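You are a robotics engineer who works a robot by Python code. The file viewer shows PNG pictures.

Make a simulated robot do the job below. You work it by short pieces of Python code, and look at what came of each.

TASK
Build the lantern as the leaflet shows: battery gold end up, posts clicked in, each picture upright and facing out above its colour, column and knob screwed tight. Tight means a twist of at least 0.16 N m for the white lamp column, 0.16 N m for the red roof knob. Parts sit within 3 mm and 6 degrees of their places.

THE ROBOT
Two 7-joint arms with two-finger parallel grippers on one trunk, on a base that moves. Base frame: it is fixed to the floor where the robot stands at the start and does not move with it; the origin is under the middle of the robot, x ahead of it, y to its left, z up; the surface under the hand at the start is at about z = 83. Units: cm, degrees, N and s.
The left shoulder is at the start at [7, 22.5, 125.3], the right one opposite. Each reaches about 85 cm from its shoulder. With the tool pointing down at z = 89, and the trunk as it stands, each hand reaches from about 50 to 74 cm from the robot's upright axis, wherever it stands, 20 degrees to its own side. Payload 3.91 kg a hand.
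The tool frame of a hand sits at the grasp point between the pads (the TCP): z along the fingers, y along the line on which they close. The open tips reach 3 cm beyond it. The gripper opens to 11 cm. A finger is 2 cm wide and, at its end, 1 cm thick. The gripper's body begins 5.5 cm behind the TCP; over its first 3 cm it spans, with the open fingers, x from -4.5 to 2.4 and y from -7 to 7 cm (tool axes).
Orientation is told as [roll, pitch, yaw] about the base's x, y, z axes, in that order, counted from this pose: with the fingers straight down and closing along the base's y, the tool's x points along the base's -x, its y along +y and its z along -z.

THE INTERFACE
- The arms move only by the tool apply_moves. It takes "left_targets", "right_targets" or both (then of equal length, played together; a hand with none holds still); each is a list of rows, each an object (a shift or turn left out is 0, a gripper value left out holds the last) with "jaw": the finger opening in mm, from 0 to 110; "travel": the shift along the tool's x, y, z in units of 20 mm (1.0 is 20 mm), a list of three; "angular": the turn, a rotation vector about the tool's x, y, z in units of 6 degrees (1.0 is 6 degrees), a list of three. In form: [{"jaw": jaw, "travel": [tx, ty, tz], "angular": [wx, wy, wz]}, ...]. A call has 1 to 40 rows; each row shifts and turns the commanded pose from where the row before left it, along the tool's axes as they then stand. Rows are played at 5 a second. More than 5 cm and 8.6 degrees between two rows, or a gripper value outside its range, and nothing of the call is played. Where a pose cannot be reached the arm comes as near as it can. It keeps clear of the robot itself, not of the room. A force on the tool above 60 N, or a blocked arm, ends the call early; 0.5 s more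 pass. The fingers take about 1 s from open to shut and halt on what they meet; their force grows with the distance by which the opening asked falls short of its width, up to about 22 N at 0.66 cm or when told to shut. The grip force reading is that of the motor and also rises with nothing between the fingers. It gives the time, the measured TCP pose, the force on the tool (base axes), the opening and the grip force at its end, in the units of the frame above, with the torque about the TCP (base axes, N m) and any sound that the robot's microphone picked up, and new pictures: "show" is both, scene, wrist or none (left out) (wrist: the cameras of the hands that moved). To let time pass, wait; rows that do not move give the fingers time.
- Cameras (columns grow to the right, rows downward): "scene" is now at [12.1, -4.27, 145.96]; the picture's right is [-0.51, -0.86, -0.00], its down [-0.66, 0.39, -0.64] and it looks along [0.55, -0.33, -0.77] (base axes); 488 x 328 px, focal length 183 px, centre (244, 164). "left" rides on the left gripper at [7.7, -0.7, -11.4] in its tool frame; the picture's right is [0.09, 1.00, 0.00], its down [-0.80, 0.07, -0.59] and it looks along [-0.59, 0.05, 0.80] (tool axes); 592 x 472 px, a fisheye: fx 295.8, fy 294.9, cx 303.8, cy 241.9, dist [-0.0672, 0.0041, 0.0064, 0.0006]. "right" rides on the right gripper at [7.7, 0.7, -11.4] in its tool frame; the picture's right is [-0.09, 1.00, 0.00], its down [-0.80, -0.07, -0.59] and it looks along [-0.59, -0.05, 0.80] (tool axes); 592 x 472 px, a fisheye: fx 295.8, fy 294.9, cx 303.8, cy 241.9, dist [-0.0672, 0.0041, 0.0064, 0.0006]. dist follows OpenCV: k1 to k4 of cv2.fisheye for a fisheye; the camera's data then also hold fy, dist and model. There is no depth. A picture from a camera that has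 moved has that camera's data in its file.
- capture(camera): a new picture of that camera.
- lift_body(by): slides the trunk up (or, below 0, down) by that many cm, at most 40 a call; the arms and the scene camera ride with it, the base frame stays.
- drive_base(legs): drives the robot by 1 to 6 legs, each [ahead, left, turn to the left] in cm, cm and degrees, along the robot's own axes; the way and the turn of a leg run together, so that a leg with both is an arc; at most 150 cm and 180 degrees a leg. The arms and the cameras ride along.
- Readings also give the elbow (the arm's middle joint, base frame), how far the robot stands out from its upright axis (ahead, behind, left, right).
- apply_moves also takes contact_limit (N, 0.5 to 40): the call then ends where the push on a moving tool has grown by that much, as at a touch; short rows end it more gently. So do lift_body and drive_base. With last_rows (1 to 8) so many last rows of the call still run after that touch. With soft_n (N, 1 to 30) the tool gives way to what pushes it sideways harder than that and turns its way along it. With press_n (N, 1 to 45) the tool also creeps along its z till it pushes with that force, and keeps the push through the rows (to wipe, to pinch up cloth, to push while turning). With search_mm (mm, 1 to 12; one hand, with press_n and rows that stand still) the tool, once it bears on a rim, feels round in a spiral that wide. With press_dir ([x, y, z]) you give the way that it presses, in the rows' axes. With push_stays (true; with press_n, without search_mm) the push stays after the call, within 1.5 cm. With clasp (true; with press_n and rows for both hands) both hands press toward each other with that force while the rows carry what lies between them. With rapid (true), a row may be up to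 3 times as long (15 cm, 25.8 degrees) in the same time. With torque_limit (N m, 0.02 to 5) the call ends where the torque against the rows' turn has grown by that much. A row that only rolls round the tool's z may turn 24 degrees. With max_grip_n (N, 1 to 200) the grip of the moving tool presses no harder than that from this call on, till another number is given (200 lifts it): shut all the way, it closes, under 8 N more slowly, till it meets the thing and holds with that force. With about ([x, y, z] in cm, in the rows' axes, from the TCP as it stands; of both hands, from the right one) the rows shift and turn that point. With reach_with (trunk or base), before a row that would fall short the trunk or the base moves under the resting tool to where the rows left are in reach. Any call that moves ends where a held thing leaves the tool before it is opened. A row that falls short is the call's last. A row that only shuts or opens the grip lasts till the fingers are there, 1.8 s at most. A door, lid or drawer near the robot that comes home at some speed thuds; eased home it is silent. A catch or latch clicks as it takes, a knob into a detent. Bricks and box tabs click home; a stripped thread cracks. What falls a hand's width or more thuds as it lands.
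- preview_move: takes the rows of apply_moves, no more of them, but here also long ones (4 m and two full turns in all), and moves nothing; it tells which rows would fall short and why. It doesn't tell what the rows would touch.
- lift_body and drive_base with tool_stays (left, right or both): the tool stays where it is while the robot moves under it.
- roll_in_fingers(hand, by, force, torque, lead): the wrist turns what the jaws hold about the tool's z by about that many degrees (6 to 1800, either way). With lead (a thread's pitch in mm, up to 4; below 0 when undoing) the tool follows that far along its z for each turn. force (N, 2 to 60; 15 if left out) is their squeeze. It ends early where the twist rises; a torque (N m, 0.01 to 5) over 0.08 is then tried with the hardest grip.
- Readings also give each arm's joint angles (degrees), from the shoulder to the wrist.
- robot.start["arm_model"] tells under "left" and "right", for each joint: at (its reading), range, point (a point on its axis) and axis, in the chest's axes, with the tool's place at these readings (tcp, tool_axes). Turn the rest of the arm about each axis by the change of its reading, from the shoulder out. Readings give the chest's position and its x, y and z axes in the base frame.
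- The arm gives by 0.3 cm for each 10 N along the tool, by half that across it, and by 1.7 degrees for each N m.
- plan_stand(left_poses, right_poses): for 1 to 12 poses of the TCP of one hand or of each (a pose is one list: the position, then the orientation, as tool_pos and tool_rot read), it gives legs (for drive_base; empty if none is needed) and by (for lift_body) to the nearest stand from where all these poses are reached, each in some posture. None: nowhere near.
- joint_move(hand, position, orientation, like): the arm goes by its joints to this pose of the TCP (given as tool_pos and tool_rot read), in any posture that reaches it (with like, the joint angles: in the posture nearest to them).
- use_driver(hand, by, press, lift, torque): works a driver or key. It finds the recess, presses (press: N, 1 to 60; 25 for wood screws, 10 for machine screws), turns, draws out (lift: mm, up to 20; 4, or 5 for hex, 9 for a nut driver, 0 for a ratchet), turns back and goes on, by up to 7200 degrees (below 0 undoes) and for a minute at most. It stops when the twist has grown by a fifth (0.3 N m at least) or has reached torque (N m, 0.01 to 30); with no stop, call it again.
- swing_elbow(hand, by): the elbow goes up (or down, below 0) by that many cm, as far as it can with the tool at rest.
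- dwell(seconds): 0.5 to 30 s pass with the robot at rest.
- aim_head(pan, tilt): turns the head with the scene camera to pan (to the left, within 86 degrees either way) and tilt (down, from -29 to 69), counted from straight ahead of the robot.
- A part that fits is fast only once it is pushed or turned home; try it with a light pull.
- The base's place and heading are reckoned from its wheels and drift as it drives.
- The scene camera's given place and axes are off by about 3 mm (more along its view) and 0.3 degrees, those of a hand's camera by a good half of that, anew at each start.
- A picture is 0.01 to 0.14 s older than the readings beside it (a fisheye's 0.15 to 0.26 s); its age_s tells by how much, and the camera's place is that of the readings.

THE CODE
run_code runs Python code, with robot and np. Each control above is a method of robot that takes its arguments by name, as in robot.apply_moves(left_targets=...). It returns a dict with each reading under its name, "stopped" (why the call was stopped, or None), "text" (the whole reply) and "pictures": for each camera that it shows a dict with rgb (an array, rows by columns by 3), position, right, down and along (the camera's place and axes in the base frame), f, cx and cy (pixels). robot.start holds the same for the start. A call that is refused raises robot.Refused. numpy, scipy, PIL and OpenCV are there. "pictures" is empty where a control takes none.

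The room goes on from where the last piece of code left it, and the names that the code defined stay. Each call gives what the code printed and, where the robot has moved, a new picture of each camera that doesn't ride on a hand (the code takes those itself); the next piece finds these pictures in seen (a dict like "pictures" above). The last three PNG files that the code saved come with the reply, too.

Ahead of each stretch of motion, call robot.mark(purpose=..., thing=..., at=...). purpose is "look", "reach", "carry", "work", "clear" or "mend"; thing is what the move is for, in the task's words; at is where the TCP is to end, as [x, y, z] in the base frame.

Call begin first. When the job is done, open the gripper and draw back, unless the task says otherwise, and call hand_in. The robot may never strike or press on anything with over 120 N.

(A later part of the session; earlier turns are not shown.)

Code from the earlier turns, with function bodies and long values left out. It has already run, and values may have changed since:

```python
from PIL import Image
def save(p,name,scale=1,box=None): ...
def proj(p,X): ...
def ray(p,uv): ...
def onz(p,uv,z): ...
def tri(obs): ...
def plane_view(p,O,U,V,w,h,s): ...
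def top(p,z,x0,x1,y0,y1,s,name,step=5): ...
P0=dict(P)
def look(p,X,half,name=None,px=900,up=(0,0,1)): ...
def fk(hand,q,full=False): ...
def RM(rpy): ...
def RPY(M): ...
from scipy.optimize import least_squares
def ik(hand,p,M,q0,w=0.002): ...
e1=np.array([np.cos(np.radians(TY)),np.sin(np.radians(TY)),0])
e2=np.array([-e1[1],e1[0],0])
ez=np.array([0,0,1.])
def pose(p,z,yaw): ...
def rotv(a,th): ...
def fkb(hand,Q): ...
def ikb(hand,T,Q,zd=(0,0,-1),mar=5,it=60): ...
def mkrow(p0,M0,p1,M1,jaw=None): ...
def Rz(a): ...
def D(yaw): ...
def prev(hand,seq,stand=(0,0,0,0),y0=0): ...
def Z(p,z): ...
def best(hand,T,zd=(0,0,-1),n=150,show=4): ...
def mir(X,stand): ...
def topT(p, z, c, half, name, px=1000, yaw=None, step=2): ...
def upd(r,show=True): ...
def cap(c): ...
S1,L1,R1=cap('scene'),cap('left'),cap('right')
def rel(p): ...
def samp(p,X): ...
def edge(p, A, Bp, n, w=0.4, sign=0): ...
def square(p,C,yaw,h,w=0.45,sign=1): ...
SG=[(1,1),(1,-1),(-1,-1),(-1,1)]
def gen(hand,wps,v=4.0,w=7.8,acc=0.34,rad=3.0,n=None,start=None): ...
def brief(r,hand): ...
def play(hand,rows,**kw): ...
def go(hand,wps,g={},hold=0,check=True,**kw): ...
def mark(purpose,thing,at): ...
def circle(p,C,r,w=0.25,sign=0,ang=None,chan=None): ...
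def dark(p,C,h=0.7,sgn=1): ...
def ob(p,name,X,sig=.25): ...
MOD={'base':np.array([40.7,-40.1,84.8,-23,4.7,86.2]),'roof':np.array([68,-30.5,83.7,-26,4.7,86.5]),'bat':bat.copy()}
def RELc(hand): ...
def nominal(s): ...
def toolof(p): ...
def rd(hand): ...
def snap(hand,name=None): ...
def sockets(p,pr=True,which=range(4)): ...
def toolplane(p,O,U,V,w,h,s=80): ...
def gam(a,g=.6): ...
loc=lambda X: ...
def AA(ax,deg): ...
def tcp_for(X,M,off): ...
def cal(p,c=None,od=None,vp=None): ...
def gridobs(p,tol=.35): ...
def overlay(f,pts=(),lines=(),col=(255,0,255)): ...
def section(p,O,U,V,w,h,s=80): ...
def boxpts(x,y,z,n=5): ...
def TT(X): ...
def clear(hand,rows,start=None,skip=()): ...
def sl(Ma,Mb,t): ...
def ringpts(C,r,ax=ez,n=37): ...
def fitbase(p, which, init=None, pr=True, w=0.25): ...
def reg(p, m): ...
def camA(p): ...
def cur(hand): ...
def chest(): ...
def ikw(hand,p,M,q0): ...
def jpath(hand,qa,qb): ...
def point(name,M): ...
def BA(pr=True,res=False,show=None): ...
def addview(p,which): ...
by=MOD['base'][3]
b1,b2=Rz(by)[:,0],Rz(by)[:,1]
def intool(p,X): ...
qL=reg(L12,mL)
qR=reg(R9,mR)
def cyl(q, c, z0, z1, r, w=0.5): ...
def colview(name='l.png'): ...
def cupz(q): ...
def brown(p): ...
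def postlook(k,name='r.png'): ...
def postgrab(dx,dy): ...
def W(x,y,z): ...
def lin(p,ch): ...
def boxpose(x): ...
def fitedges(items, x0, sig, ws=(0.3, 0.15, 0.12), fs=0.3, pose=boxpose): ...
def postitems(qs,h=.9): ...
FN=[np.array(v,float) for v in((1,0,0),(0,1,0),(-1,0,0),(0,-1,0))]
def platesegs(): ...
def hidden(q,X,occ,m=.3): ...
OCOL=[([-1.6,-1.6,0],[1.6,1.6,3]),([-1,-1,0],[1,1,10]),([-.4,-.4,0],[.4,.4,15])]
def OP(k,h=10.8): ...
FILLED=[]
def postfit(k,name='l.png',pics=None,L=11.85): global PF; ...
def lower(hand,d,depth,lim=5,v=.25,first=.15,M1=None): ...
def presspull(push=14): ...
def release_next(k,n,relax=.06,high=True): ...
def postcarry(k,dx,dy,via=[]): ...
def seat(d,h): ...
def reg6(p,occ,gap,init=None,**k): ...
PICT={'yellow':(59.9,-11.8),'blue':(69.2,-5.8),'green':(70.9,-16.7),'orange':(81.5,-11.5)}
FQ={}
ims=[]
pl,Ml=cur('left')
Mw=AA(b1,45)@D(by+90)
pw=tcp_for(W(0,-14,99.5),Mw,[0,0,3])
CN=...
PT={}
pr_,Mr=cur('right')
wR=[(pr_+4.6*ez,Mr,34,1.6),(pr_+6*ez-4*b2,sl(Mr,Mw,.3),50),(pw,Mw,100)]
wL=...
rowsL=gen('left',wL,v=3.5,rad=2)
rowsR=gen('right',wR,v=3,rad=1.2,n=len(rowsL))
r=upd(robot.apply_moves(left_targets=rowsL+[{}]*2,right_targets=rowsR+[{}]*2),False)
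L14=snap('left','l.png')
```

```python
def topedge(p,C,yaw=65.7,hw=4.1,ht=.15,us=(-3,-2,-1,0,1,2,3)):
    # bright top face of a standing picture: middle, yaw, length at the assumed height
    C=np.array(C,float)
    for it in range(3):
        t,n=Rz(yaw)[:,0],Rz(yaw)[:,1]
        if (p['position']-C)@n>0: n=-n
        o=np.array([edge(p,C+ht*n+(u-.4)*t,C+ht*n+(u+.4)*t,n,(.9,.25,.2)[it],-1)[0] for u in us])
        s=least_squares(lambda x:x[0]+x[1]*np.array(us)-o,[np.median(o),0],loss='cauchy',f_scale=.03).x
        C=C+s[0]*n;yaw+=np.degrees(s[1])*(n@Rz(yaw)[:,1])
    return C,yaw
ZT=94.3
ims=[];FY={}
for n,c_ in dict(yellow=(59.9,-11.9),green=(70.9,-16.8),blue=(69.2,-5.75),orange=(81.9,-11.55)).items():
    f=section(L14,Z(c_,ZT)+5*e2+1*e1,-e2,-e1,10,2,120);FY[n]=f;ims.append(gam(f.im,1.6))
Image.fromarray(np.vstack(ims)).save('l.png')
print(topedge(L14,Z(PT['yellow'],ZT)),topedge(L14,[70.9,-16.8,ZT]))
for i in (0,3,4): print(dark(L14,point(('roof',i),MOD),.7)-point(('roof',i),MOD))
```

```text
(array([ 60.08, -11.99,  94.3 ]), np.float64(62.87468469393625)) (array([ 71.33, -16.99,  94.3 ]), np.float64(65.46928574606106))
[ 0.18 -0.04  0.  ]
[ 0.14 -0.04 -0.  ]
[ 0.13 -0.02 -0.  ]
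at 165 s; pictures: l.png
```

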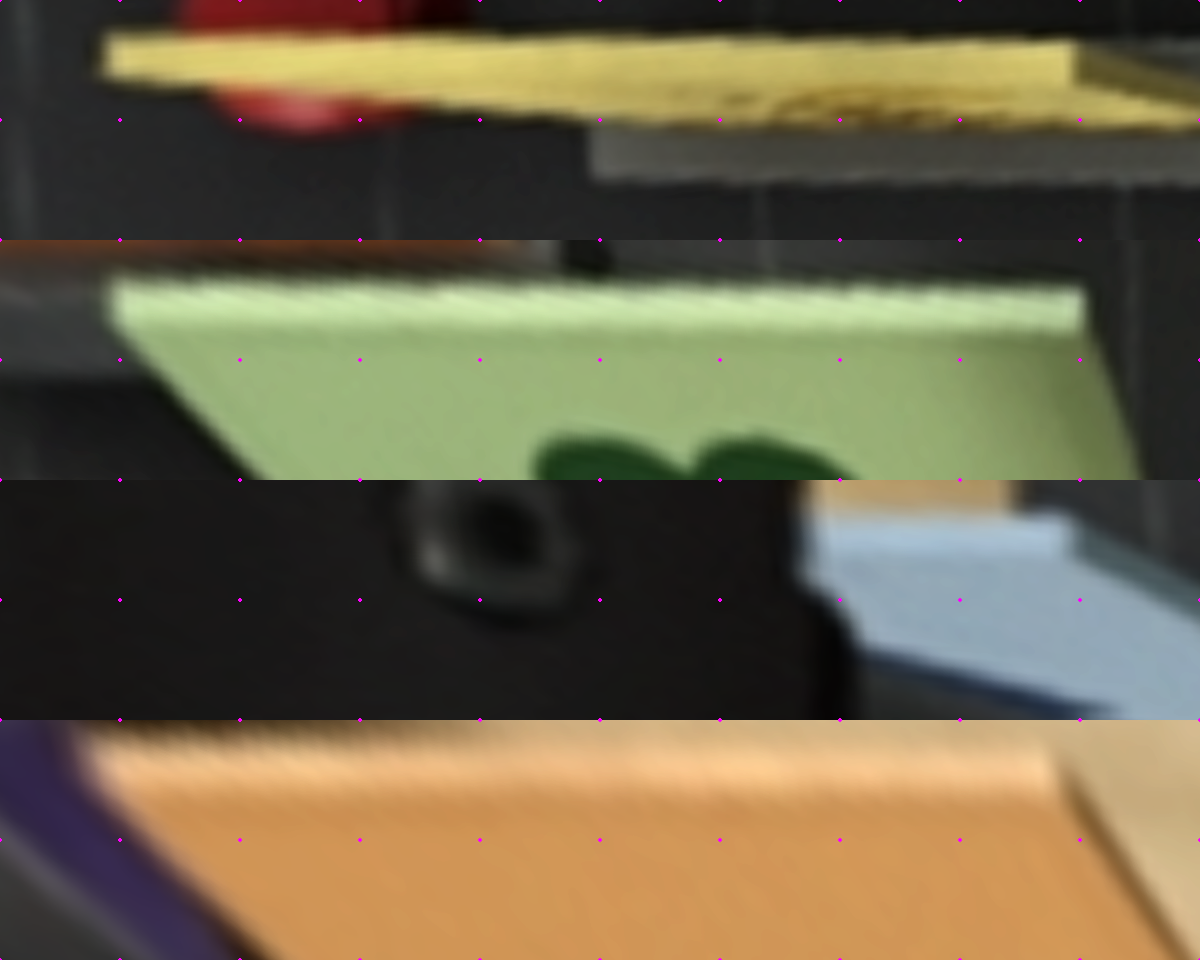

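```python
PT={'yellow':FY['yellow'].X(590,59),'green':FY['green'].X(597,66),'blue':FY['blue'].X(587,53),'orange':FY['orange'].X(570,45)}
PYAW=65.55;PZ=94.8
r=go('left',[(Z(PT['yellow'],98),D(PYAW)),(Z(PT['yellow'],PZ),D(PYAW))],g=dict(v=.9,rad=.5),contact_limit=5)
def piclook(name='l.png',zt=None):
    Lx=snap('left');p,M=toolof(Lx);O=p+M@[0,0,p[2]-(zt or ZT)]
    f=section(Lx,O-5.5*M[:,0]-2*M[:,1],M[:,0],M[:,1],12,4,100);Image.fromarray(gam(f.im,1.3)).save(name);return Lx,f
L15,f=piclook()
```

```text
t 167.9 left pos [60.39, -11.97, 94.72] rot [0.0, -0.1, 65.5] F [-0.2, 0.1, -0.7]  M [0.01, 0.01, 0.0] gap 2.83 0.0 q [111.4, 45.5, -127.0, 106.2, -65.5, 8.3, -122.9]
   >> left joints allow a turn about the tool's z of: [50.0, -300.0]
 cam-tool left [ 60.28 -12.08  94.74] [ 0.03 -0.09 65.53] reading [ 60.39 -11.97  94.72] [ 0.  -0.1 65.5]
at 168 s; pictures: scene, l.png
```

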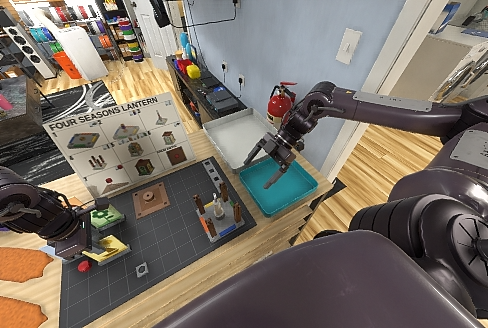

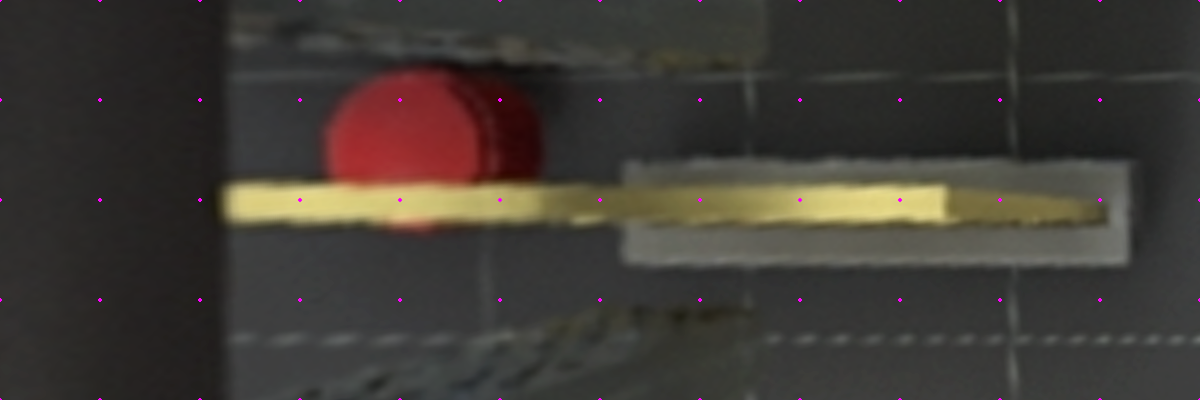

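```python
p,M=toolof(L15)
a=section(L15,p+3.96*M[:,0]-2*M[:,1],M[:,1],M[:,2],4,12,70)
R13=cal(cap('right'));b=section(R13,p+3.96*M[:,0]-8*M[:,1],M[:,1],M[:,2],12,12,70)
g=section(L14,Z(PT['green'],94.74)-4.05*e2+2*e1,-e1,-ez,4,12,70)
Image.fromarray(np.hstack([a.im,b.im,g.im])).save('l.png')
```

```text
at 168 s; pictures: l.png
```

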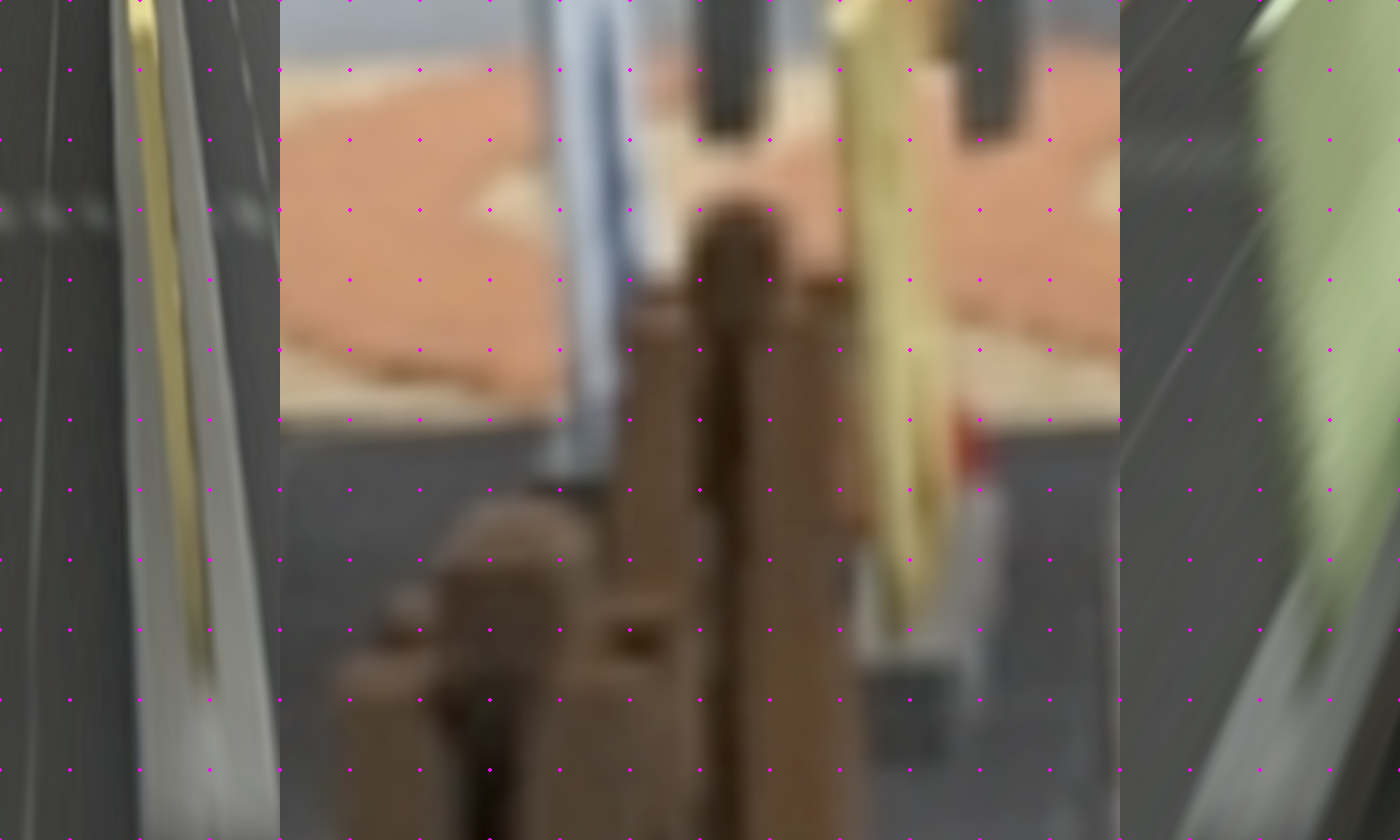

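```python
def lean(deg): return D(PYAW)@AA([1,0,0],-deg)
p,M=cur('left');topc=p+M@[-.09,.04,.45]
Ml=lean(5.4);pg=tcp_for(topc,Ml,[0,0,.45])
r=play('left',gen('left',[(pg,Ml)],v=.5,w=4)+[{'jaw':0},{}],max_grip_n=200)
print(r['left_finger_gap'])
def piccarry(side,yaw,hz=108.2,extra=[],run=True):
    p,M=cur('left');T_=W(4.6*side[0],4.6*side[1],hz);dy=yaw-PYAW
    p1=p-1.8*M[:,2];p2=Z(p1,106.2);p3=Z(T_+.35*(p2-T_),109.8)
    fr=(.4,.85) if abs(dy)>100 else (.3,.8)
    wps=[(p1,M,None,.8),(p2,D(PYAW+fr[0]*dy))]+extra+[(p3,D(PYAW+fr[1]*dy)),(Z(T_,109.6),D(yaw)),(T_,D(yaw),None,1.)]
    return go('left',wps,g=dict(v=3.8,rad=2.5),hold=2)
if .15<r['left_finger_gap']<.5:
    L16,f=piclook()
    mark('carry','yellow picture',W(4.6,0,96.6))
    r=piccarry((1,0),by+270)
    L17=snap('left','l.png');R14=snap('right','r.png')
```

```text
t 169.8 left pos [60.44, -11.83, 94.78] rot [5.3, 0.5, 65.7] F [1.0, -0.5, -0.3] [0.47, -0.45, -0.01] M [0.01, -0.01, -0.03] gap 0.26 22.1 q [110.4, 43.0, -126.8, 101.5, -67.7, 14.5, -125.2]
   >> left joints allow a turn about the tool's z of: [50.0, -300.0]
0.26
 cam-tool left [ 60.38 -11.96  94.84] [ 5.33  0.2  65.67] reading [ 60.44 -11.83  94.78] [ 5.3  0.5 65.7]
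t 176.3 left pos [44.8, -42.0, 108.11] rot [0.1, 0.1, -113.3] F [0.2, 0.1, -0.4] [-0.21, -0.23, -0.02] M [-0.04, 0.03, 0.03] gap 0.26 22.7 q [120.9, -7.5, -109.9, 81.6, -70.5, 33.4, 90.2]
   >> left joints allow a turn about the tool's z of: [120.0, -80.0]
 cam-tool left [ 45.01 -41.87 108.04] [   0.18    0.01 -113.27] reading [ 44.8  -42.   108.11] [   0.1    0.1 -113.3]
 cam-tool right [ 34.4  -55.   101.57] [ -0.39 -45.57  67.46] reading [ 34.4  -55.03 101.51] [ -0.2 -45.5  67.3]
at 176 s; pictures: scene, l.png, r.png
```

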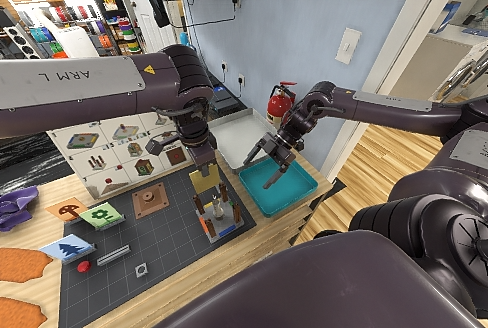

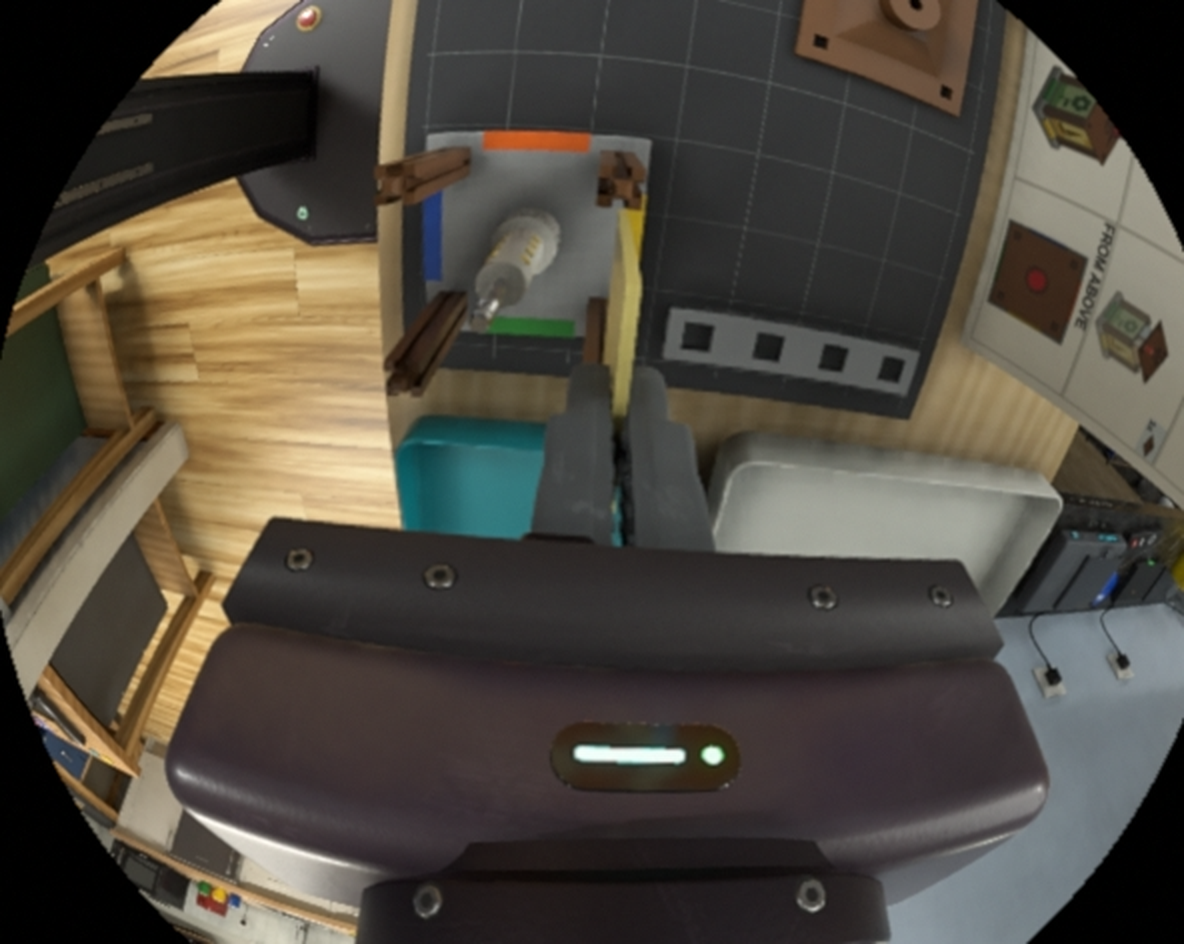

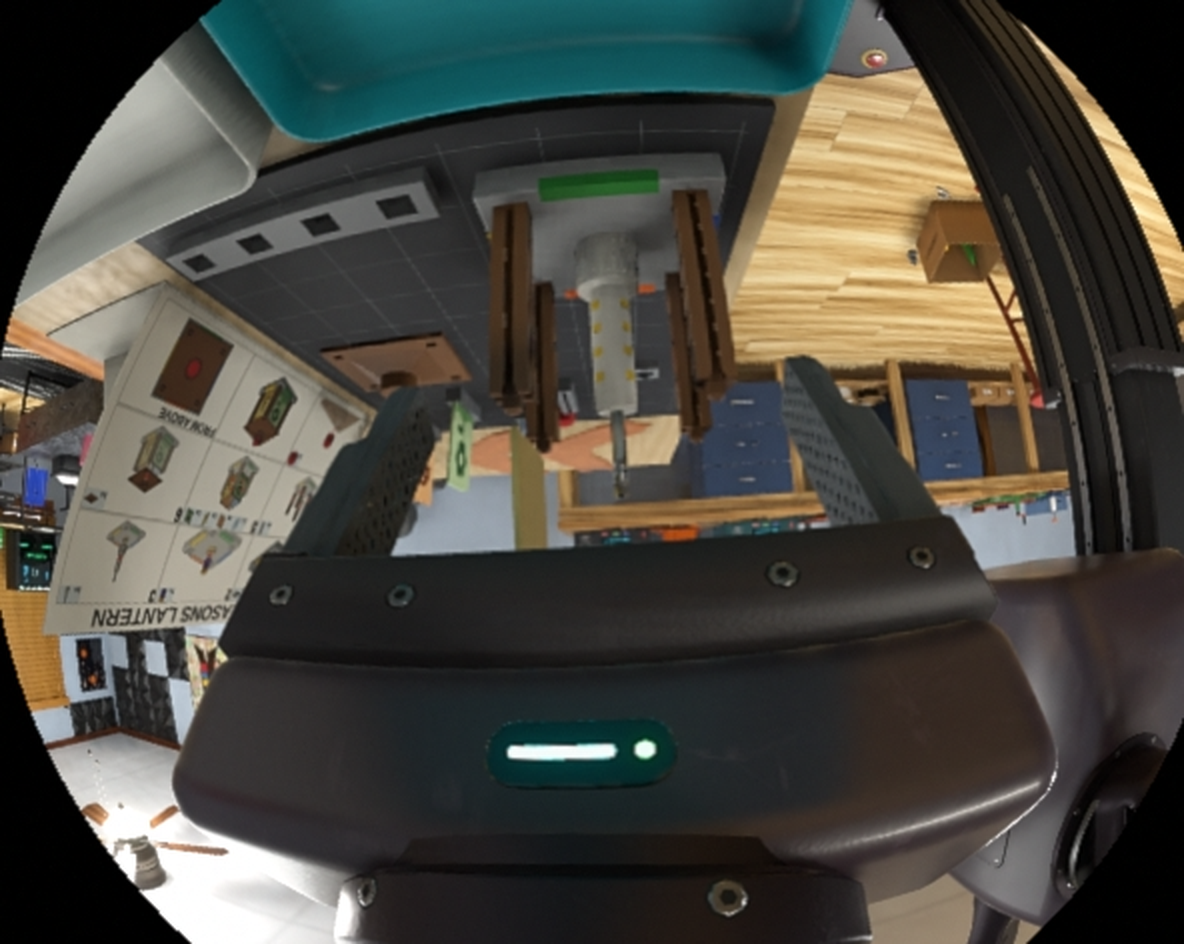

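```python
HT=10.4
def OPIC(s,z0=0,z1=10.4):
    a,b=s;return([4.6*a-(.2 if a else 4.05),4.6*b-(.2 if b else 4.05),z0],[4.6*a+(.2 if a else 4.05),4.6*b+(.2 if b else 4.05),z1])
INS=[]
def toq(p,x):
    t,A=boxpose(x);q=dict(p);q['position']=A.T@(p['position']-t)
    for k in('right','down','along'):q[k]=A.T@p[k]
    q['x']=x;return q
def regL(p,gap,extra=[],init=None,ws=(.45,.25,.15),pr=True):
    m=MOD['base'];x0=np.r_[m[:3]+[0,0,.1],0,0,m[3]] if init is None else init
    p=dict(p);p['gap']=gap;q=toq(p,x0);oc=OCOL+[OPIC(s) for s in INS]+extra
    occ=oc+[OP(i) for i in range(4)]
    segs=[s for s in platesegs() if s[0]!='sock' and not any(hidden(q,X,occ,.2) for X in(s[1],s[2])) and not(s[0]=='out' and q['position']@s[3]>6)]
    for k in range(4):
        c=np.array([4.6*SG[k][0],4.6*SG[k][1],0]);v=q['position']-c;vis=[v@n>.9 for n in FN];o2=oc+[OP(i) for i in range(4) if i!=k];L_=[]
        for i in range(4):
            n,n2=FN[i],FN[(i+1)%4]
            if vis[i]!=vis[(i+1)%4]:
                for z in (1,3.5,6,8.3): L_.append(('post',c+.89*(n+n2)+z*ez,c+.89*(n+n2)+(z+1.7)*ez,n+n2,0))
            if not vis[i]:
                for s in(-1,1): L_.append(('ptop',c+.89*n+s*.45*n2+HT*ez,c+.89*n+s*.8*n2+HT*ez,n+ez,0))
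        segs+=[s for s in L_ if not any(hidden(q,X,o2,.2) for X in(s[1],s[2]))]
    x,res=fitedges(lambda x:[(p,)+s[1:] for s in segs],x0,np.array([.3,.3,.3,.2,.2,.5]),ws)
    if pr: print(' reg',p['cam'],x,len(segs),'med res',np.median(np.abs(res)),'bad',(np.abs(res)>.6).sum(),'ptop',[r for r,s in zip(res.tolist(),segs) if s[0]=='ptop'] if len(res)==len(segs) else '')
    return toq(p,x)
PH=10.3;PW=4.05;PTH=.16
def picpose(qL,xoff=0,ztop=.45):
    p,M=toolof(qL);tb,Ab=boxpose(qL['x']);return Ab.T@(p+M@[xoff,0,ztop+PH]-tb),Ab.T@M
def picview(side,Lx,Rx,xoff=0,name='l.png'):
    global PV,qL,qR
    ex=[OPIC(side,11,22)]
    qL=regL(Lx,.3,ex);qR=regL(Rx,10,ex)
    g,A=picpose(qL,xoff);c=np.array([4.6*side[0],4.6*side[1],HT]);print(' bottom by tool',g-c,'x axis',np.round(A[:,0],3).tolist(),'z axis',np.round(A[:,2],3).tolist())
    t=np.round(A[:,0]);pts=[g+s*PW*A[:,0]+u*PTH*A[:,1]-z*A[:,2] for s in(-1,1) for u in(-1,1) for z in(0,1,2)]
    pp=[np.array([4.6*a+.9*u,4.6*b+.9*v,HT]) for a,b in SG for u,v in SG]+[np.array([4.6*a,4.6*b,HT+.9]) for a,b in SG]
    PV=[look(qL,c+4.3*t,2,None,600,up=t),look(qL,c-4.3*t,2,None,600,up=t),look(qR,c+4.3*t+.7*ez,2,None,600),look(qR,c-4.3*t+.7*ez,2,None,600)];ims=[]
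    for f in PV:
        f.im=gam(f.im,.7);f.im=np.array(overlay(f,pts=pts));ims.append(np.array(overlay(f,pts=pp,col=(0,255,0))))
    Image.fromarray(np.vstack([np.hstack(ims[:2]),np.hstack(ims[2:])])).save(name);return g,A,c
g,A,c=picview((1,0),L17,R14)
```

```text
reg left [ 40.75 -39.89  85.7    0.07   0.13 -23.3 ] 49 med res 0.1 bad 2 ptop [-1.4, -1.2, 0.2, 0.0, 0.2, -0.0, 0.1, 0.2, 0.1, -0.2, -0.1, 0.3, -0.3]
 reg right [ 40.76 -40.06  85.9   -0.47  -0.2  -23.38] 48 med res 0.2 bad 5 ptop [-0.1, 0.0, -0.3, -0.9, 0.2, 1.2, -0.1, 0.4, -0.2, 0.5, -0.0, 0.2, 0.0]
 bottom by tool [ 0.1  -0.12  1.2 ] x axis [-0.001, 1.0, -0.001] z axis [0.005, -0.001, -1.0]
at 176 s; pictures: l.png
```

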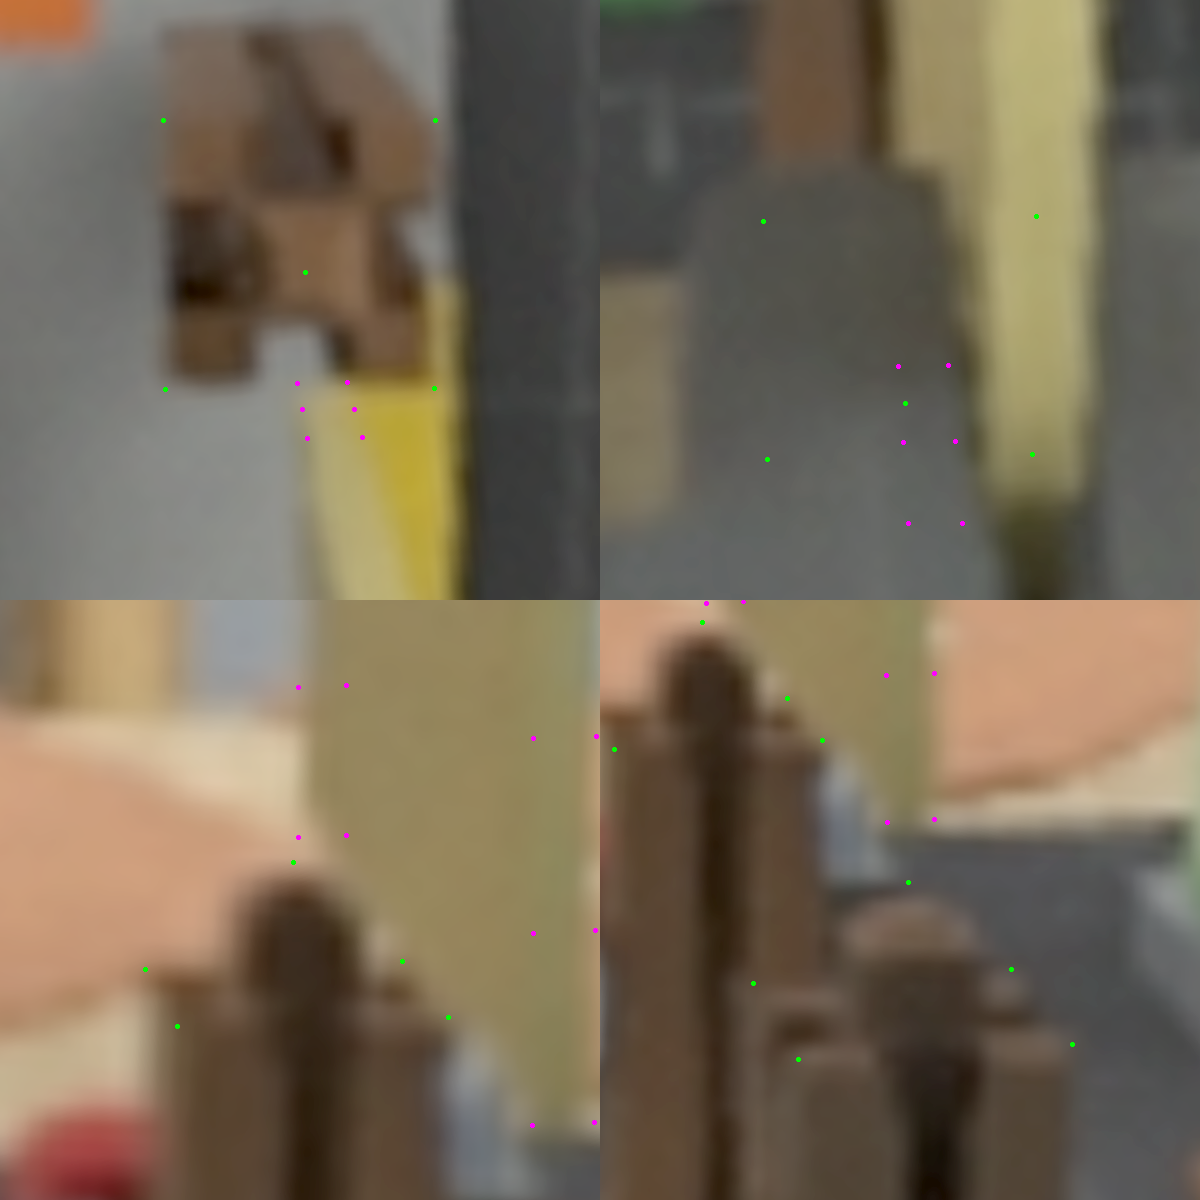

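```python
HT=10.35
r=lower('left',(-.09,.11),2.6,lim=3,v=.35)
L18=snap('left');R15=snap('right')
g,A,c=picview((1,0),L18,R15)
```

```text
t 178.6 left pos [44.88, -41.71, 105.41] rot [0.2, 0.1, -113.3] F [0.6, 0.1, -0.1]  M [-0.01, 0.0, -0.03] gap 0.26 22.4 q [117.9, -7.4, -111.0, 82.5, -68.9, 30.2, 91.1]
   >> left joints allow a turn about the tool's z of: [120.0, -80.0]
 sank 2.665636263365144
 cam-tool left [ 45.   -41.84 105.5 ] [   0.13    0.04 -113.23] reading [ 44.88 -41.71 105.41] [   0.2    0.1 -113.3]
 cam-tool right [ 34.41 -55.   101.56] [ -0.4  -45.57  67.47] reading [ 34.4  -55.02 101.54] [ -0.3  -45.54  67.38]
 reg left [ 40.79 -39.97  85.77   0.08   0.12 -23.17] 45 med res 0.1 bad 5 ptop [-1.1, -0.3, -0.1, -0.0, -0.0, 0.1, 0.1, -0.1, 0.1, -0.1, -0.1, 0.1, 0.1]
 reg right [ 40.77 -40.03  85.9   -0.1   -0.25 -23.42] 48 med res 0.15000000000000002 bad 5 ptop [-0.2, -0.6, 0.3, 1.1, 0.0, 1.0, -0.3, 0.0, -0.1, 0.5, -0.0, 0.1, -0.0]
 bottom by tool [ 0.01 -0.04 -1.36] x axis [0.001, 1.0, -0.001] z axis [0.004, -0.001, -1.0]
at 179 s; pictures: scene, l.png
```

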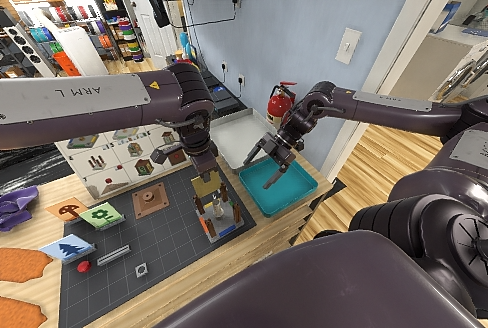

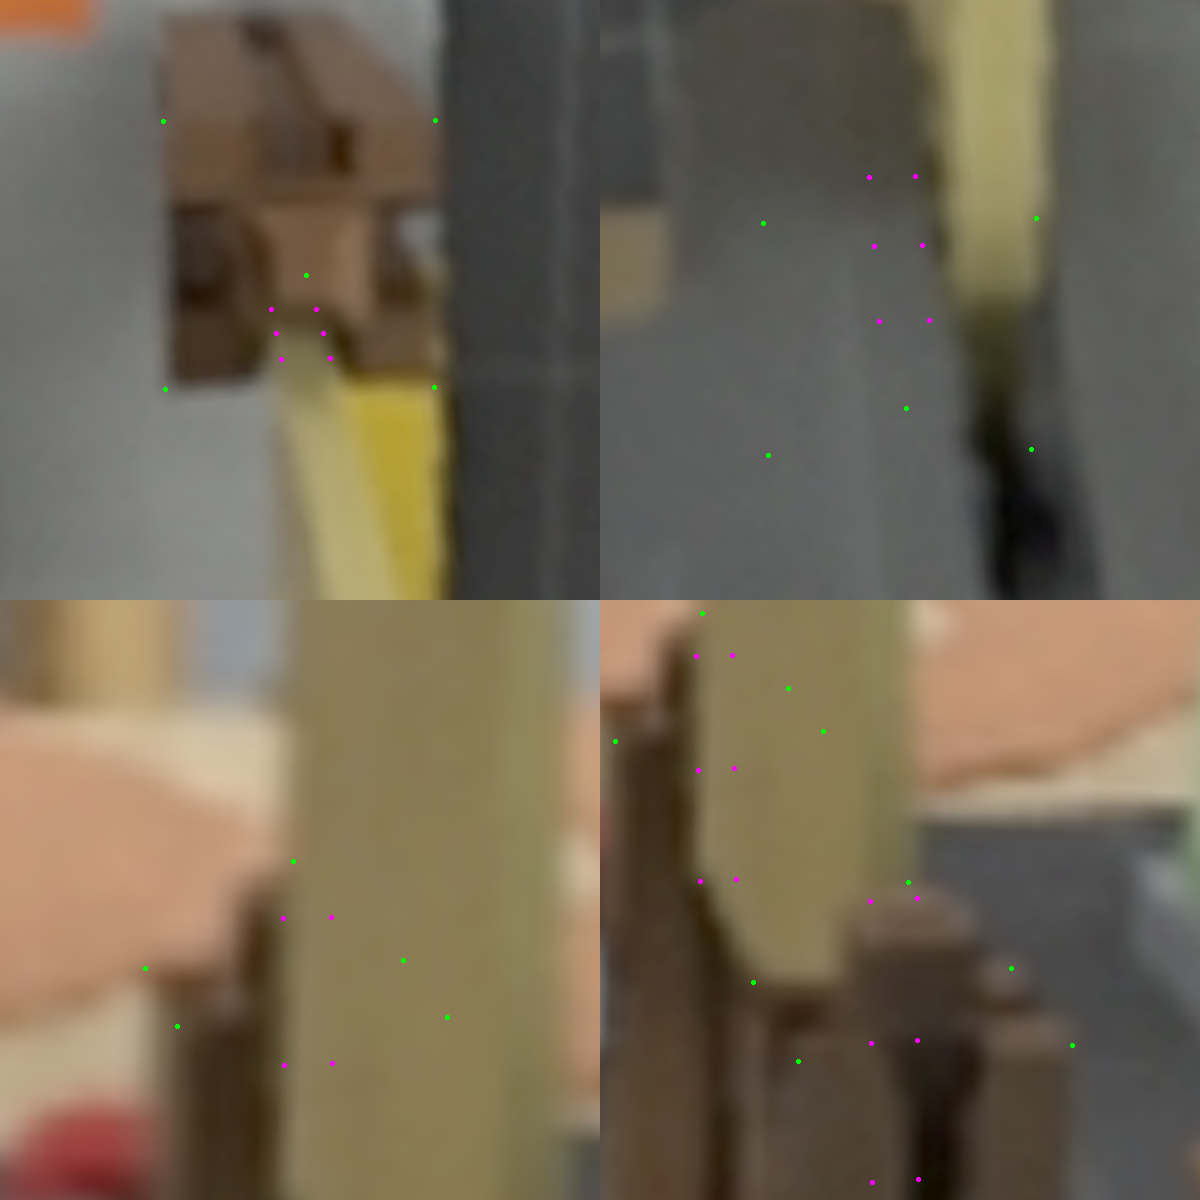

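```python
def slide(depth,d=(0,0),lim=4):
    p,M=cur('left');dw=d[0]*b1+d[1]*b2
    r=go('left',[(p+dw-(depth-1)*ez,M),(p+dw-depth*ez,M,None,.25)],g=dict(v=.5,rad=.1,acc=.5),contact_limit=lim,check=False)
    print(' sank',p[2]-r['left_tool_pos'][2]);return r
r=slide(9.35)
def overview(name='r.png'):
    Rx=snap('right');f=look(Rx,W(0,0,92),10,None,900);Image.fromarray(gam(f.im,.75)).save(name);return Rx
R16=overview()
```

```text
t 183.4 left pos [45.03, -41.85, 96.47] rot [0.1, 0.1, -113.3] F [0.0, 0.4, -1.1]  M [0.01, 0.04, -0.01] gap 0.26 22.4 q [108.4, -9.8, -117.1, 80.8, -62.7, 22.2, 92.4]
   >> left joints allow a turn about the tool's z of: [100.0, -90.0]
   >> stopped in row 21 (left hand): the force on the tool changed by as much as was asked; the commanded pose now lies on the row's line, as far along as the tool got
 sank 8.983344455803945
 cam-tool right [ 34.44 -54.99 101.54] [ -0.35 -45.56  67.45] reading [ 34.43 -55.02 101.49] [ -0.2 -45.5  67.3]
at 183 s; pictures: scene, r.png
```

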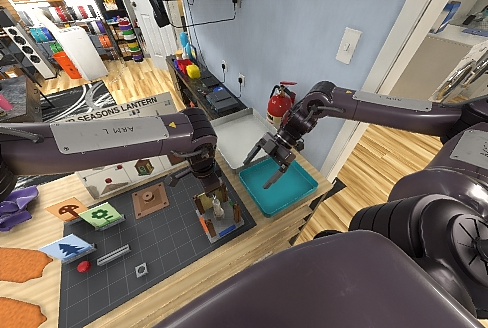

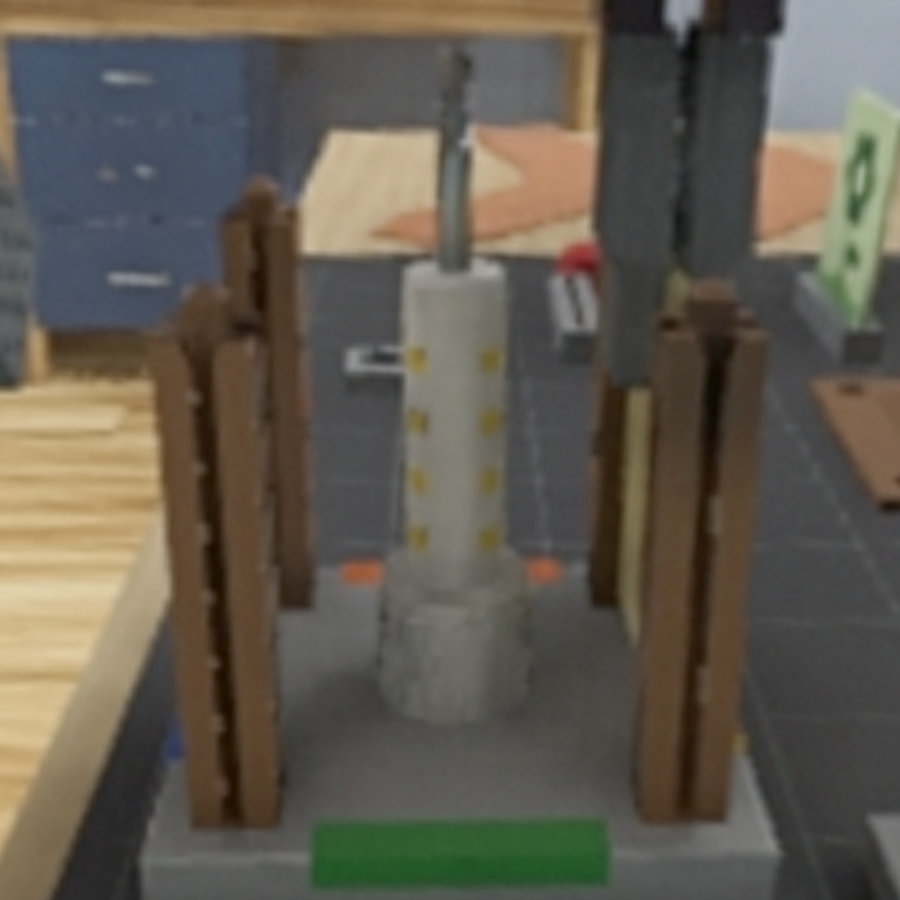

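```python
pe2=Rz(PYAW)[:,0];pe1=-Rz(PYAW)[:,1]
def leanM(yaw,deg): return AA(pe2,deg)@D(yaw)
def picnext(side,prev_,n,yaw0,yaw1,zt=102.5):
    p,M=cur('left');mark('clear',prev_+' picture',p+5*ez)
    r=play('left',[{'jaw':20}]);INS.append(side)
    Ml=leanM(yaw1,5.4);T_=tcp_for(PT[n],Ml,[0,0,4.8])
    mark('reach',n+' picture',tcp_for(PT[n],Ml,[0,0,.45]))
    dy=yaw1-yaw0
    wps=[(p+3.2*ez,M,20,1.5),(Z(p,zt),D(yaw0+.05*dy),20,2.5),(Z(p+.8*(T_-p),102),leanM(yaw0+.85*dy,4.5),30),(T_,Ml,30)]
    r=go('left',wps,g=dict(v=3.8,rad=1.2),hold=2)
    return picmeas(n)
def picmeas(n):
    global FM
    Lx=snap('left');p,M=toolof(Lx);zt=(p[2]-ZT)/-M[2,2]
    a=section(Lx,p+M@[-5.5,-2,zt],M[:,0],M[:,1],12,4,100)
    b=section(Lx,p+M@[4.05,-2,zt-1],M[:,2],M[:,1],12,4,100)
    Image.fromarray(gam(np.vstack([a.im,b.im]),1.3)).save('l.png');FM=(a,b,zt);return Lx
L19=picnext((1,0),'yellow','blue',by+270,PYAW+180)
R17=overview()
```

```text
t 184.4 left pos [44.93, -41.89, 96.67] rot [0.0, 0.2, -113.3] F [-0.4, 0.0, -0.9] [-0.11, -0.11, -0.2] M [0.0, 0.03, 0.04] gap 2.05 0.0 q [108.4, -9.9, -117.0, 80.8, -62.7, 22.3, 92.4]
   >> left joints allow a turn about the tool's z of: [100.0, -90.0]
t 188.4 left pos [70.01, -5.89, 98.76] rot [-5.3, 0.0, -114.1] F [-1.7, -0.5, -0.6] [0.44, -0.1, -0.18] M [0.0, -0.02, -0.01] gap 2.93 0.0 q [115.9, 42.4, -133.7, 82.9, -71.3, 24.9, 35.8]
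   >> left joints allow a turn about the tool's z of: [210.0, -140.0]
 cam-tool left [70.05 -5.73 98.85] [  -5.46   -0.13 -113.88] reading [70.01 -5.89 98.76] [  -5.3    0.  -114.1]
 cam-tool right [ 34.42 -54.96 101.58] [ -0.41 -45.55  67.47] reading [ 34.42 -54.98 101.53] [ -0.2 -45.5  67.3]
at 188 s; pictures: scene, l.png, r.png
```

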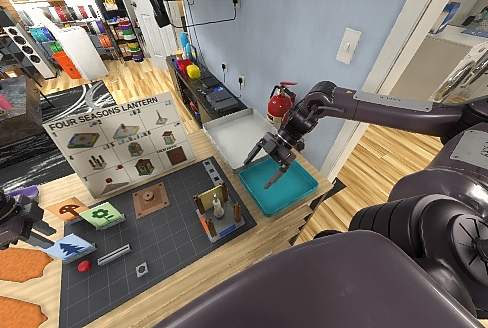

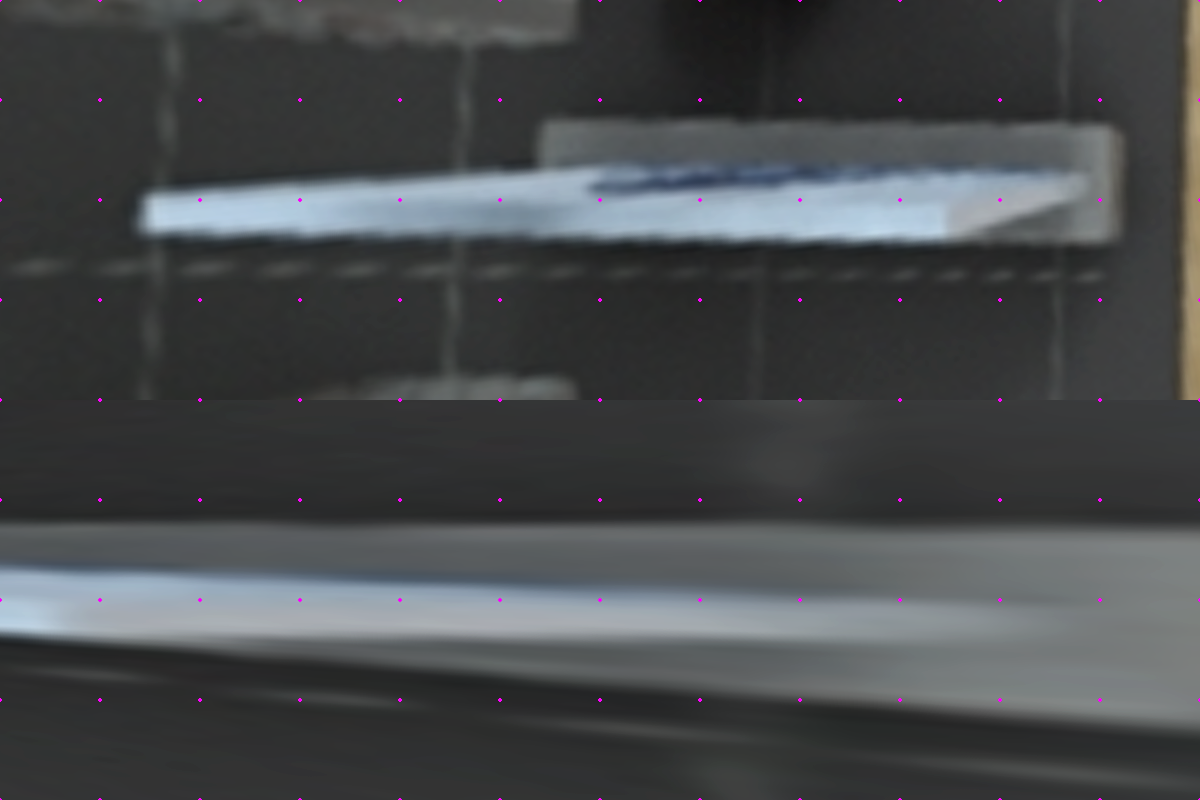

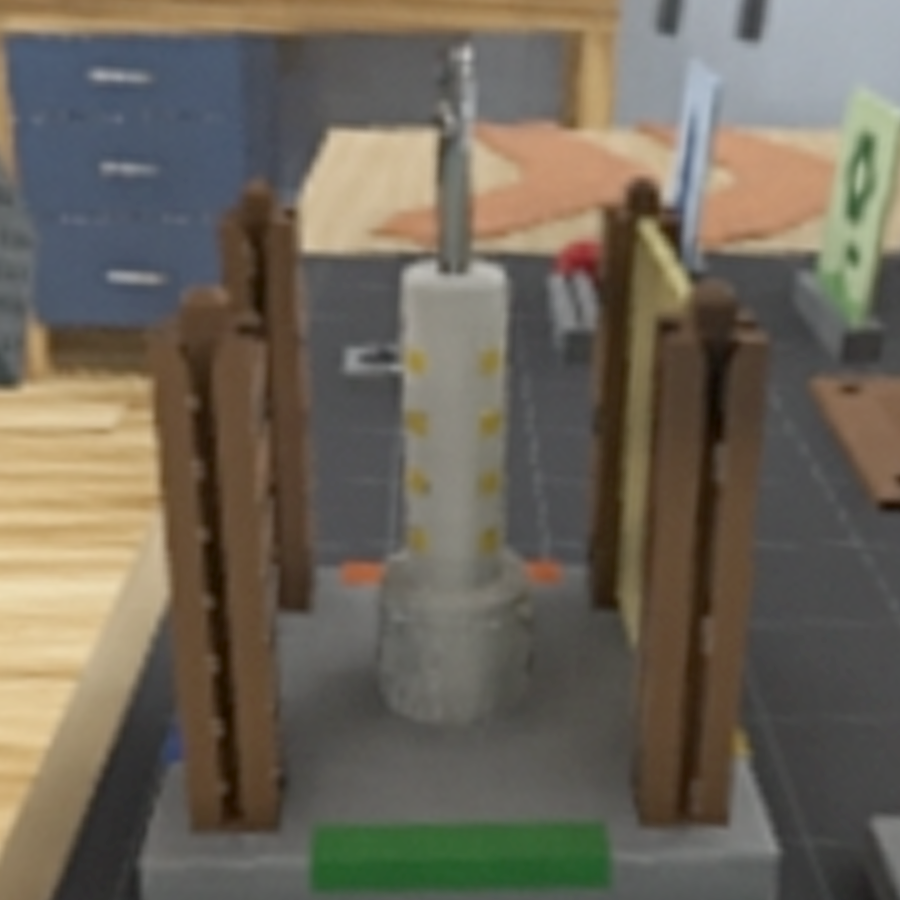

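```python
def picgrab(n,dx,dy,dyaw,dlean,side,yaw0,yaw1):
    p,M=cur('left');topc=p+M@[dx,dy,FM[2]];Ml=M@AA([0,0,1],dyaw)@AA([1,0,0],-dlean)
    pg=tcp_for(topc,Ml,[0,0,.45])
    r=go('left',[(pg-3.0*Ml[:,2],Ml),(pg,Ml)],g=dict(v=.9,rad=.5),contact_limit=5)
    if r['stopped']: return
    r=play('left',[{'jaw':0},{}])
    if not .15<r['left_finger_gap']<.5: return
    Lx,f=piclook('s.png')
    mark('carry',n+' picture',W(4.6*side[0],4.6*side[1],96.55))
    p,M=cur('left');T_=W(4.6*side[0],4.6*side[1],108.1);d=yaw1-yaw0
    p1=p-1.8*M[:,2];p2=Z(p1+.04*(T_-p1),106.2);p3=Z(T_+.35*(p2-T_),109.8)
    wps=[(p1,M,None,.8),(p2,D(yaw0+.25*d)),(p3,D(yaw0+.8*d)),(Z(T_,109.6),D(yaw1)),(T_,D(yaw1),None,1.)]
    r=go('left',wps,g=dict(v=3.8,rad=2.5),hold=2)
    return picview(side,snap('left'),snap('right'))
g,A,c=picgrab('blue',-.04,.22,.5,0,(-1,0),PYAW+180,by+270)
```

```text
t 190.7 left pos [69.82, -5.93, 94.86] rot [-5.4, 0.0, -114.6] F [-0.1, 0.8, -0.5]  M [0.0, -0.01, 0.0] gap 2.93 0.0 q [109.2, 43.1, -130.8, 81.4, -69.2, 20.9, 35.3]
   >> left joints allow a turn about the tool's z of: [210.0, -140.0]
t 191.6 left pos [69.84, -5.93, 94.9] rot [-5.4, 0.0, -114.6] F [0.6, -0.9, 0.5] [-0.04, 0.07, 0.07] M [0.03, 0.04, 0.01] gap 0.21 22.6 q [109.2, 42.9, -130.9, 81.2, -69.3, 21.0, 35.2]
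   >> left joints allow a turn about the tool's z of: [210.0, -140.0]
 cam-tool left [69.93 -5.77 94.88] [  -5.46   -0.07 -114.28] reading [69.84 -5.93 94.9 ] [  -5.4    0.  -114.6]
t 196.3 left pos [36.08, -38.27, 108.09] rot [-0.3, 0.0, -113.5] F [-0.7, 0.2, -0.7] [-0.14, 0.44, -0.1] M [-0.03, 0.0, 0.01] gap 0.21 22.4 q [124.2, -4.3, -102.8, 100.8, -67.8, 30.4, 107.7]
   >> left joints allow a turn about the tool's z of: [200.0, -70.0]
 cam-tool left [ 36.06 -38.2  108.08] [  -0.06    0.06 -113.46] reading [ 36.08 -38.27 108.09] [  -0.3    0.  -113.5]
 cam-tool right [ 34.4  -55.   101.57] [ -0.41 -45.58  67.48] reading [ 34.23 -55.06 101.55] [ -0.2 -45.5  67.3]
 reg left [ 40.56 -40.08  85.84   0.1    0.23 -23.34] 42 med res 0.1 bad 1 ptop [0.0, -0.0, 0.0, -0.3, -0.1, 0.5, -0.1, 0.2, 0.0, 0.2]
 reg right [ 40.74 -40.08  85.9   -0.12  -0.15 -23.26] 47 med res 0.2 bad 1 ptop [0.2, 0.1, -0.0, -0.2, -0.3, 0.5, 0.3, 1.2, -0.1, 0.0, -0.3, 0.4]
 bottom by tool [-0.33 -0.02  1.12] x axis [0.002, 1.0, -0.001] z axis [0.003, -0.001, -1.0]
at 196 s; pictures: scene, s.png, l.png
```

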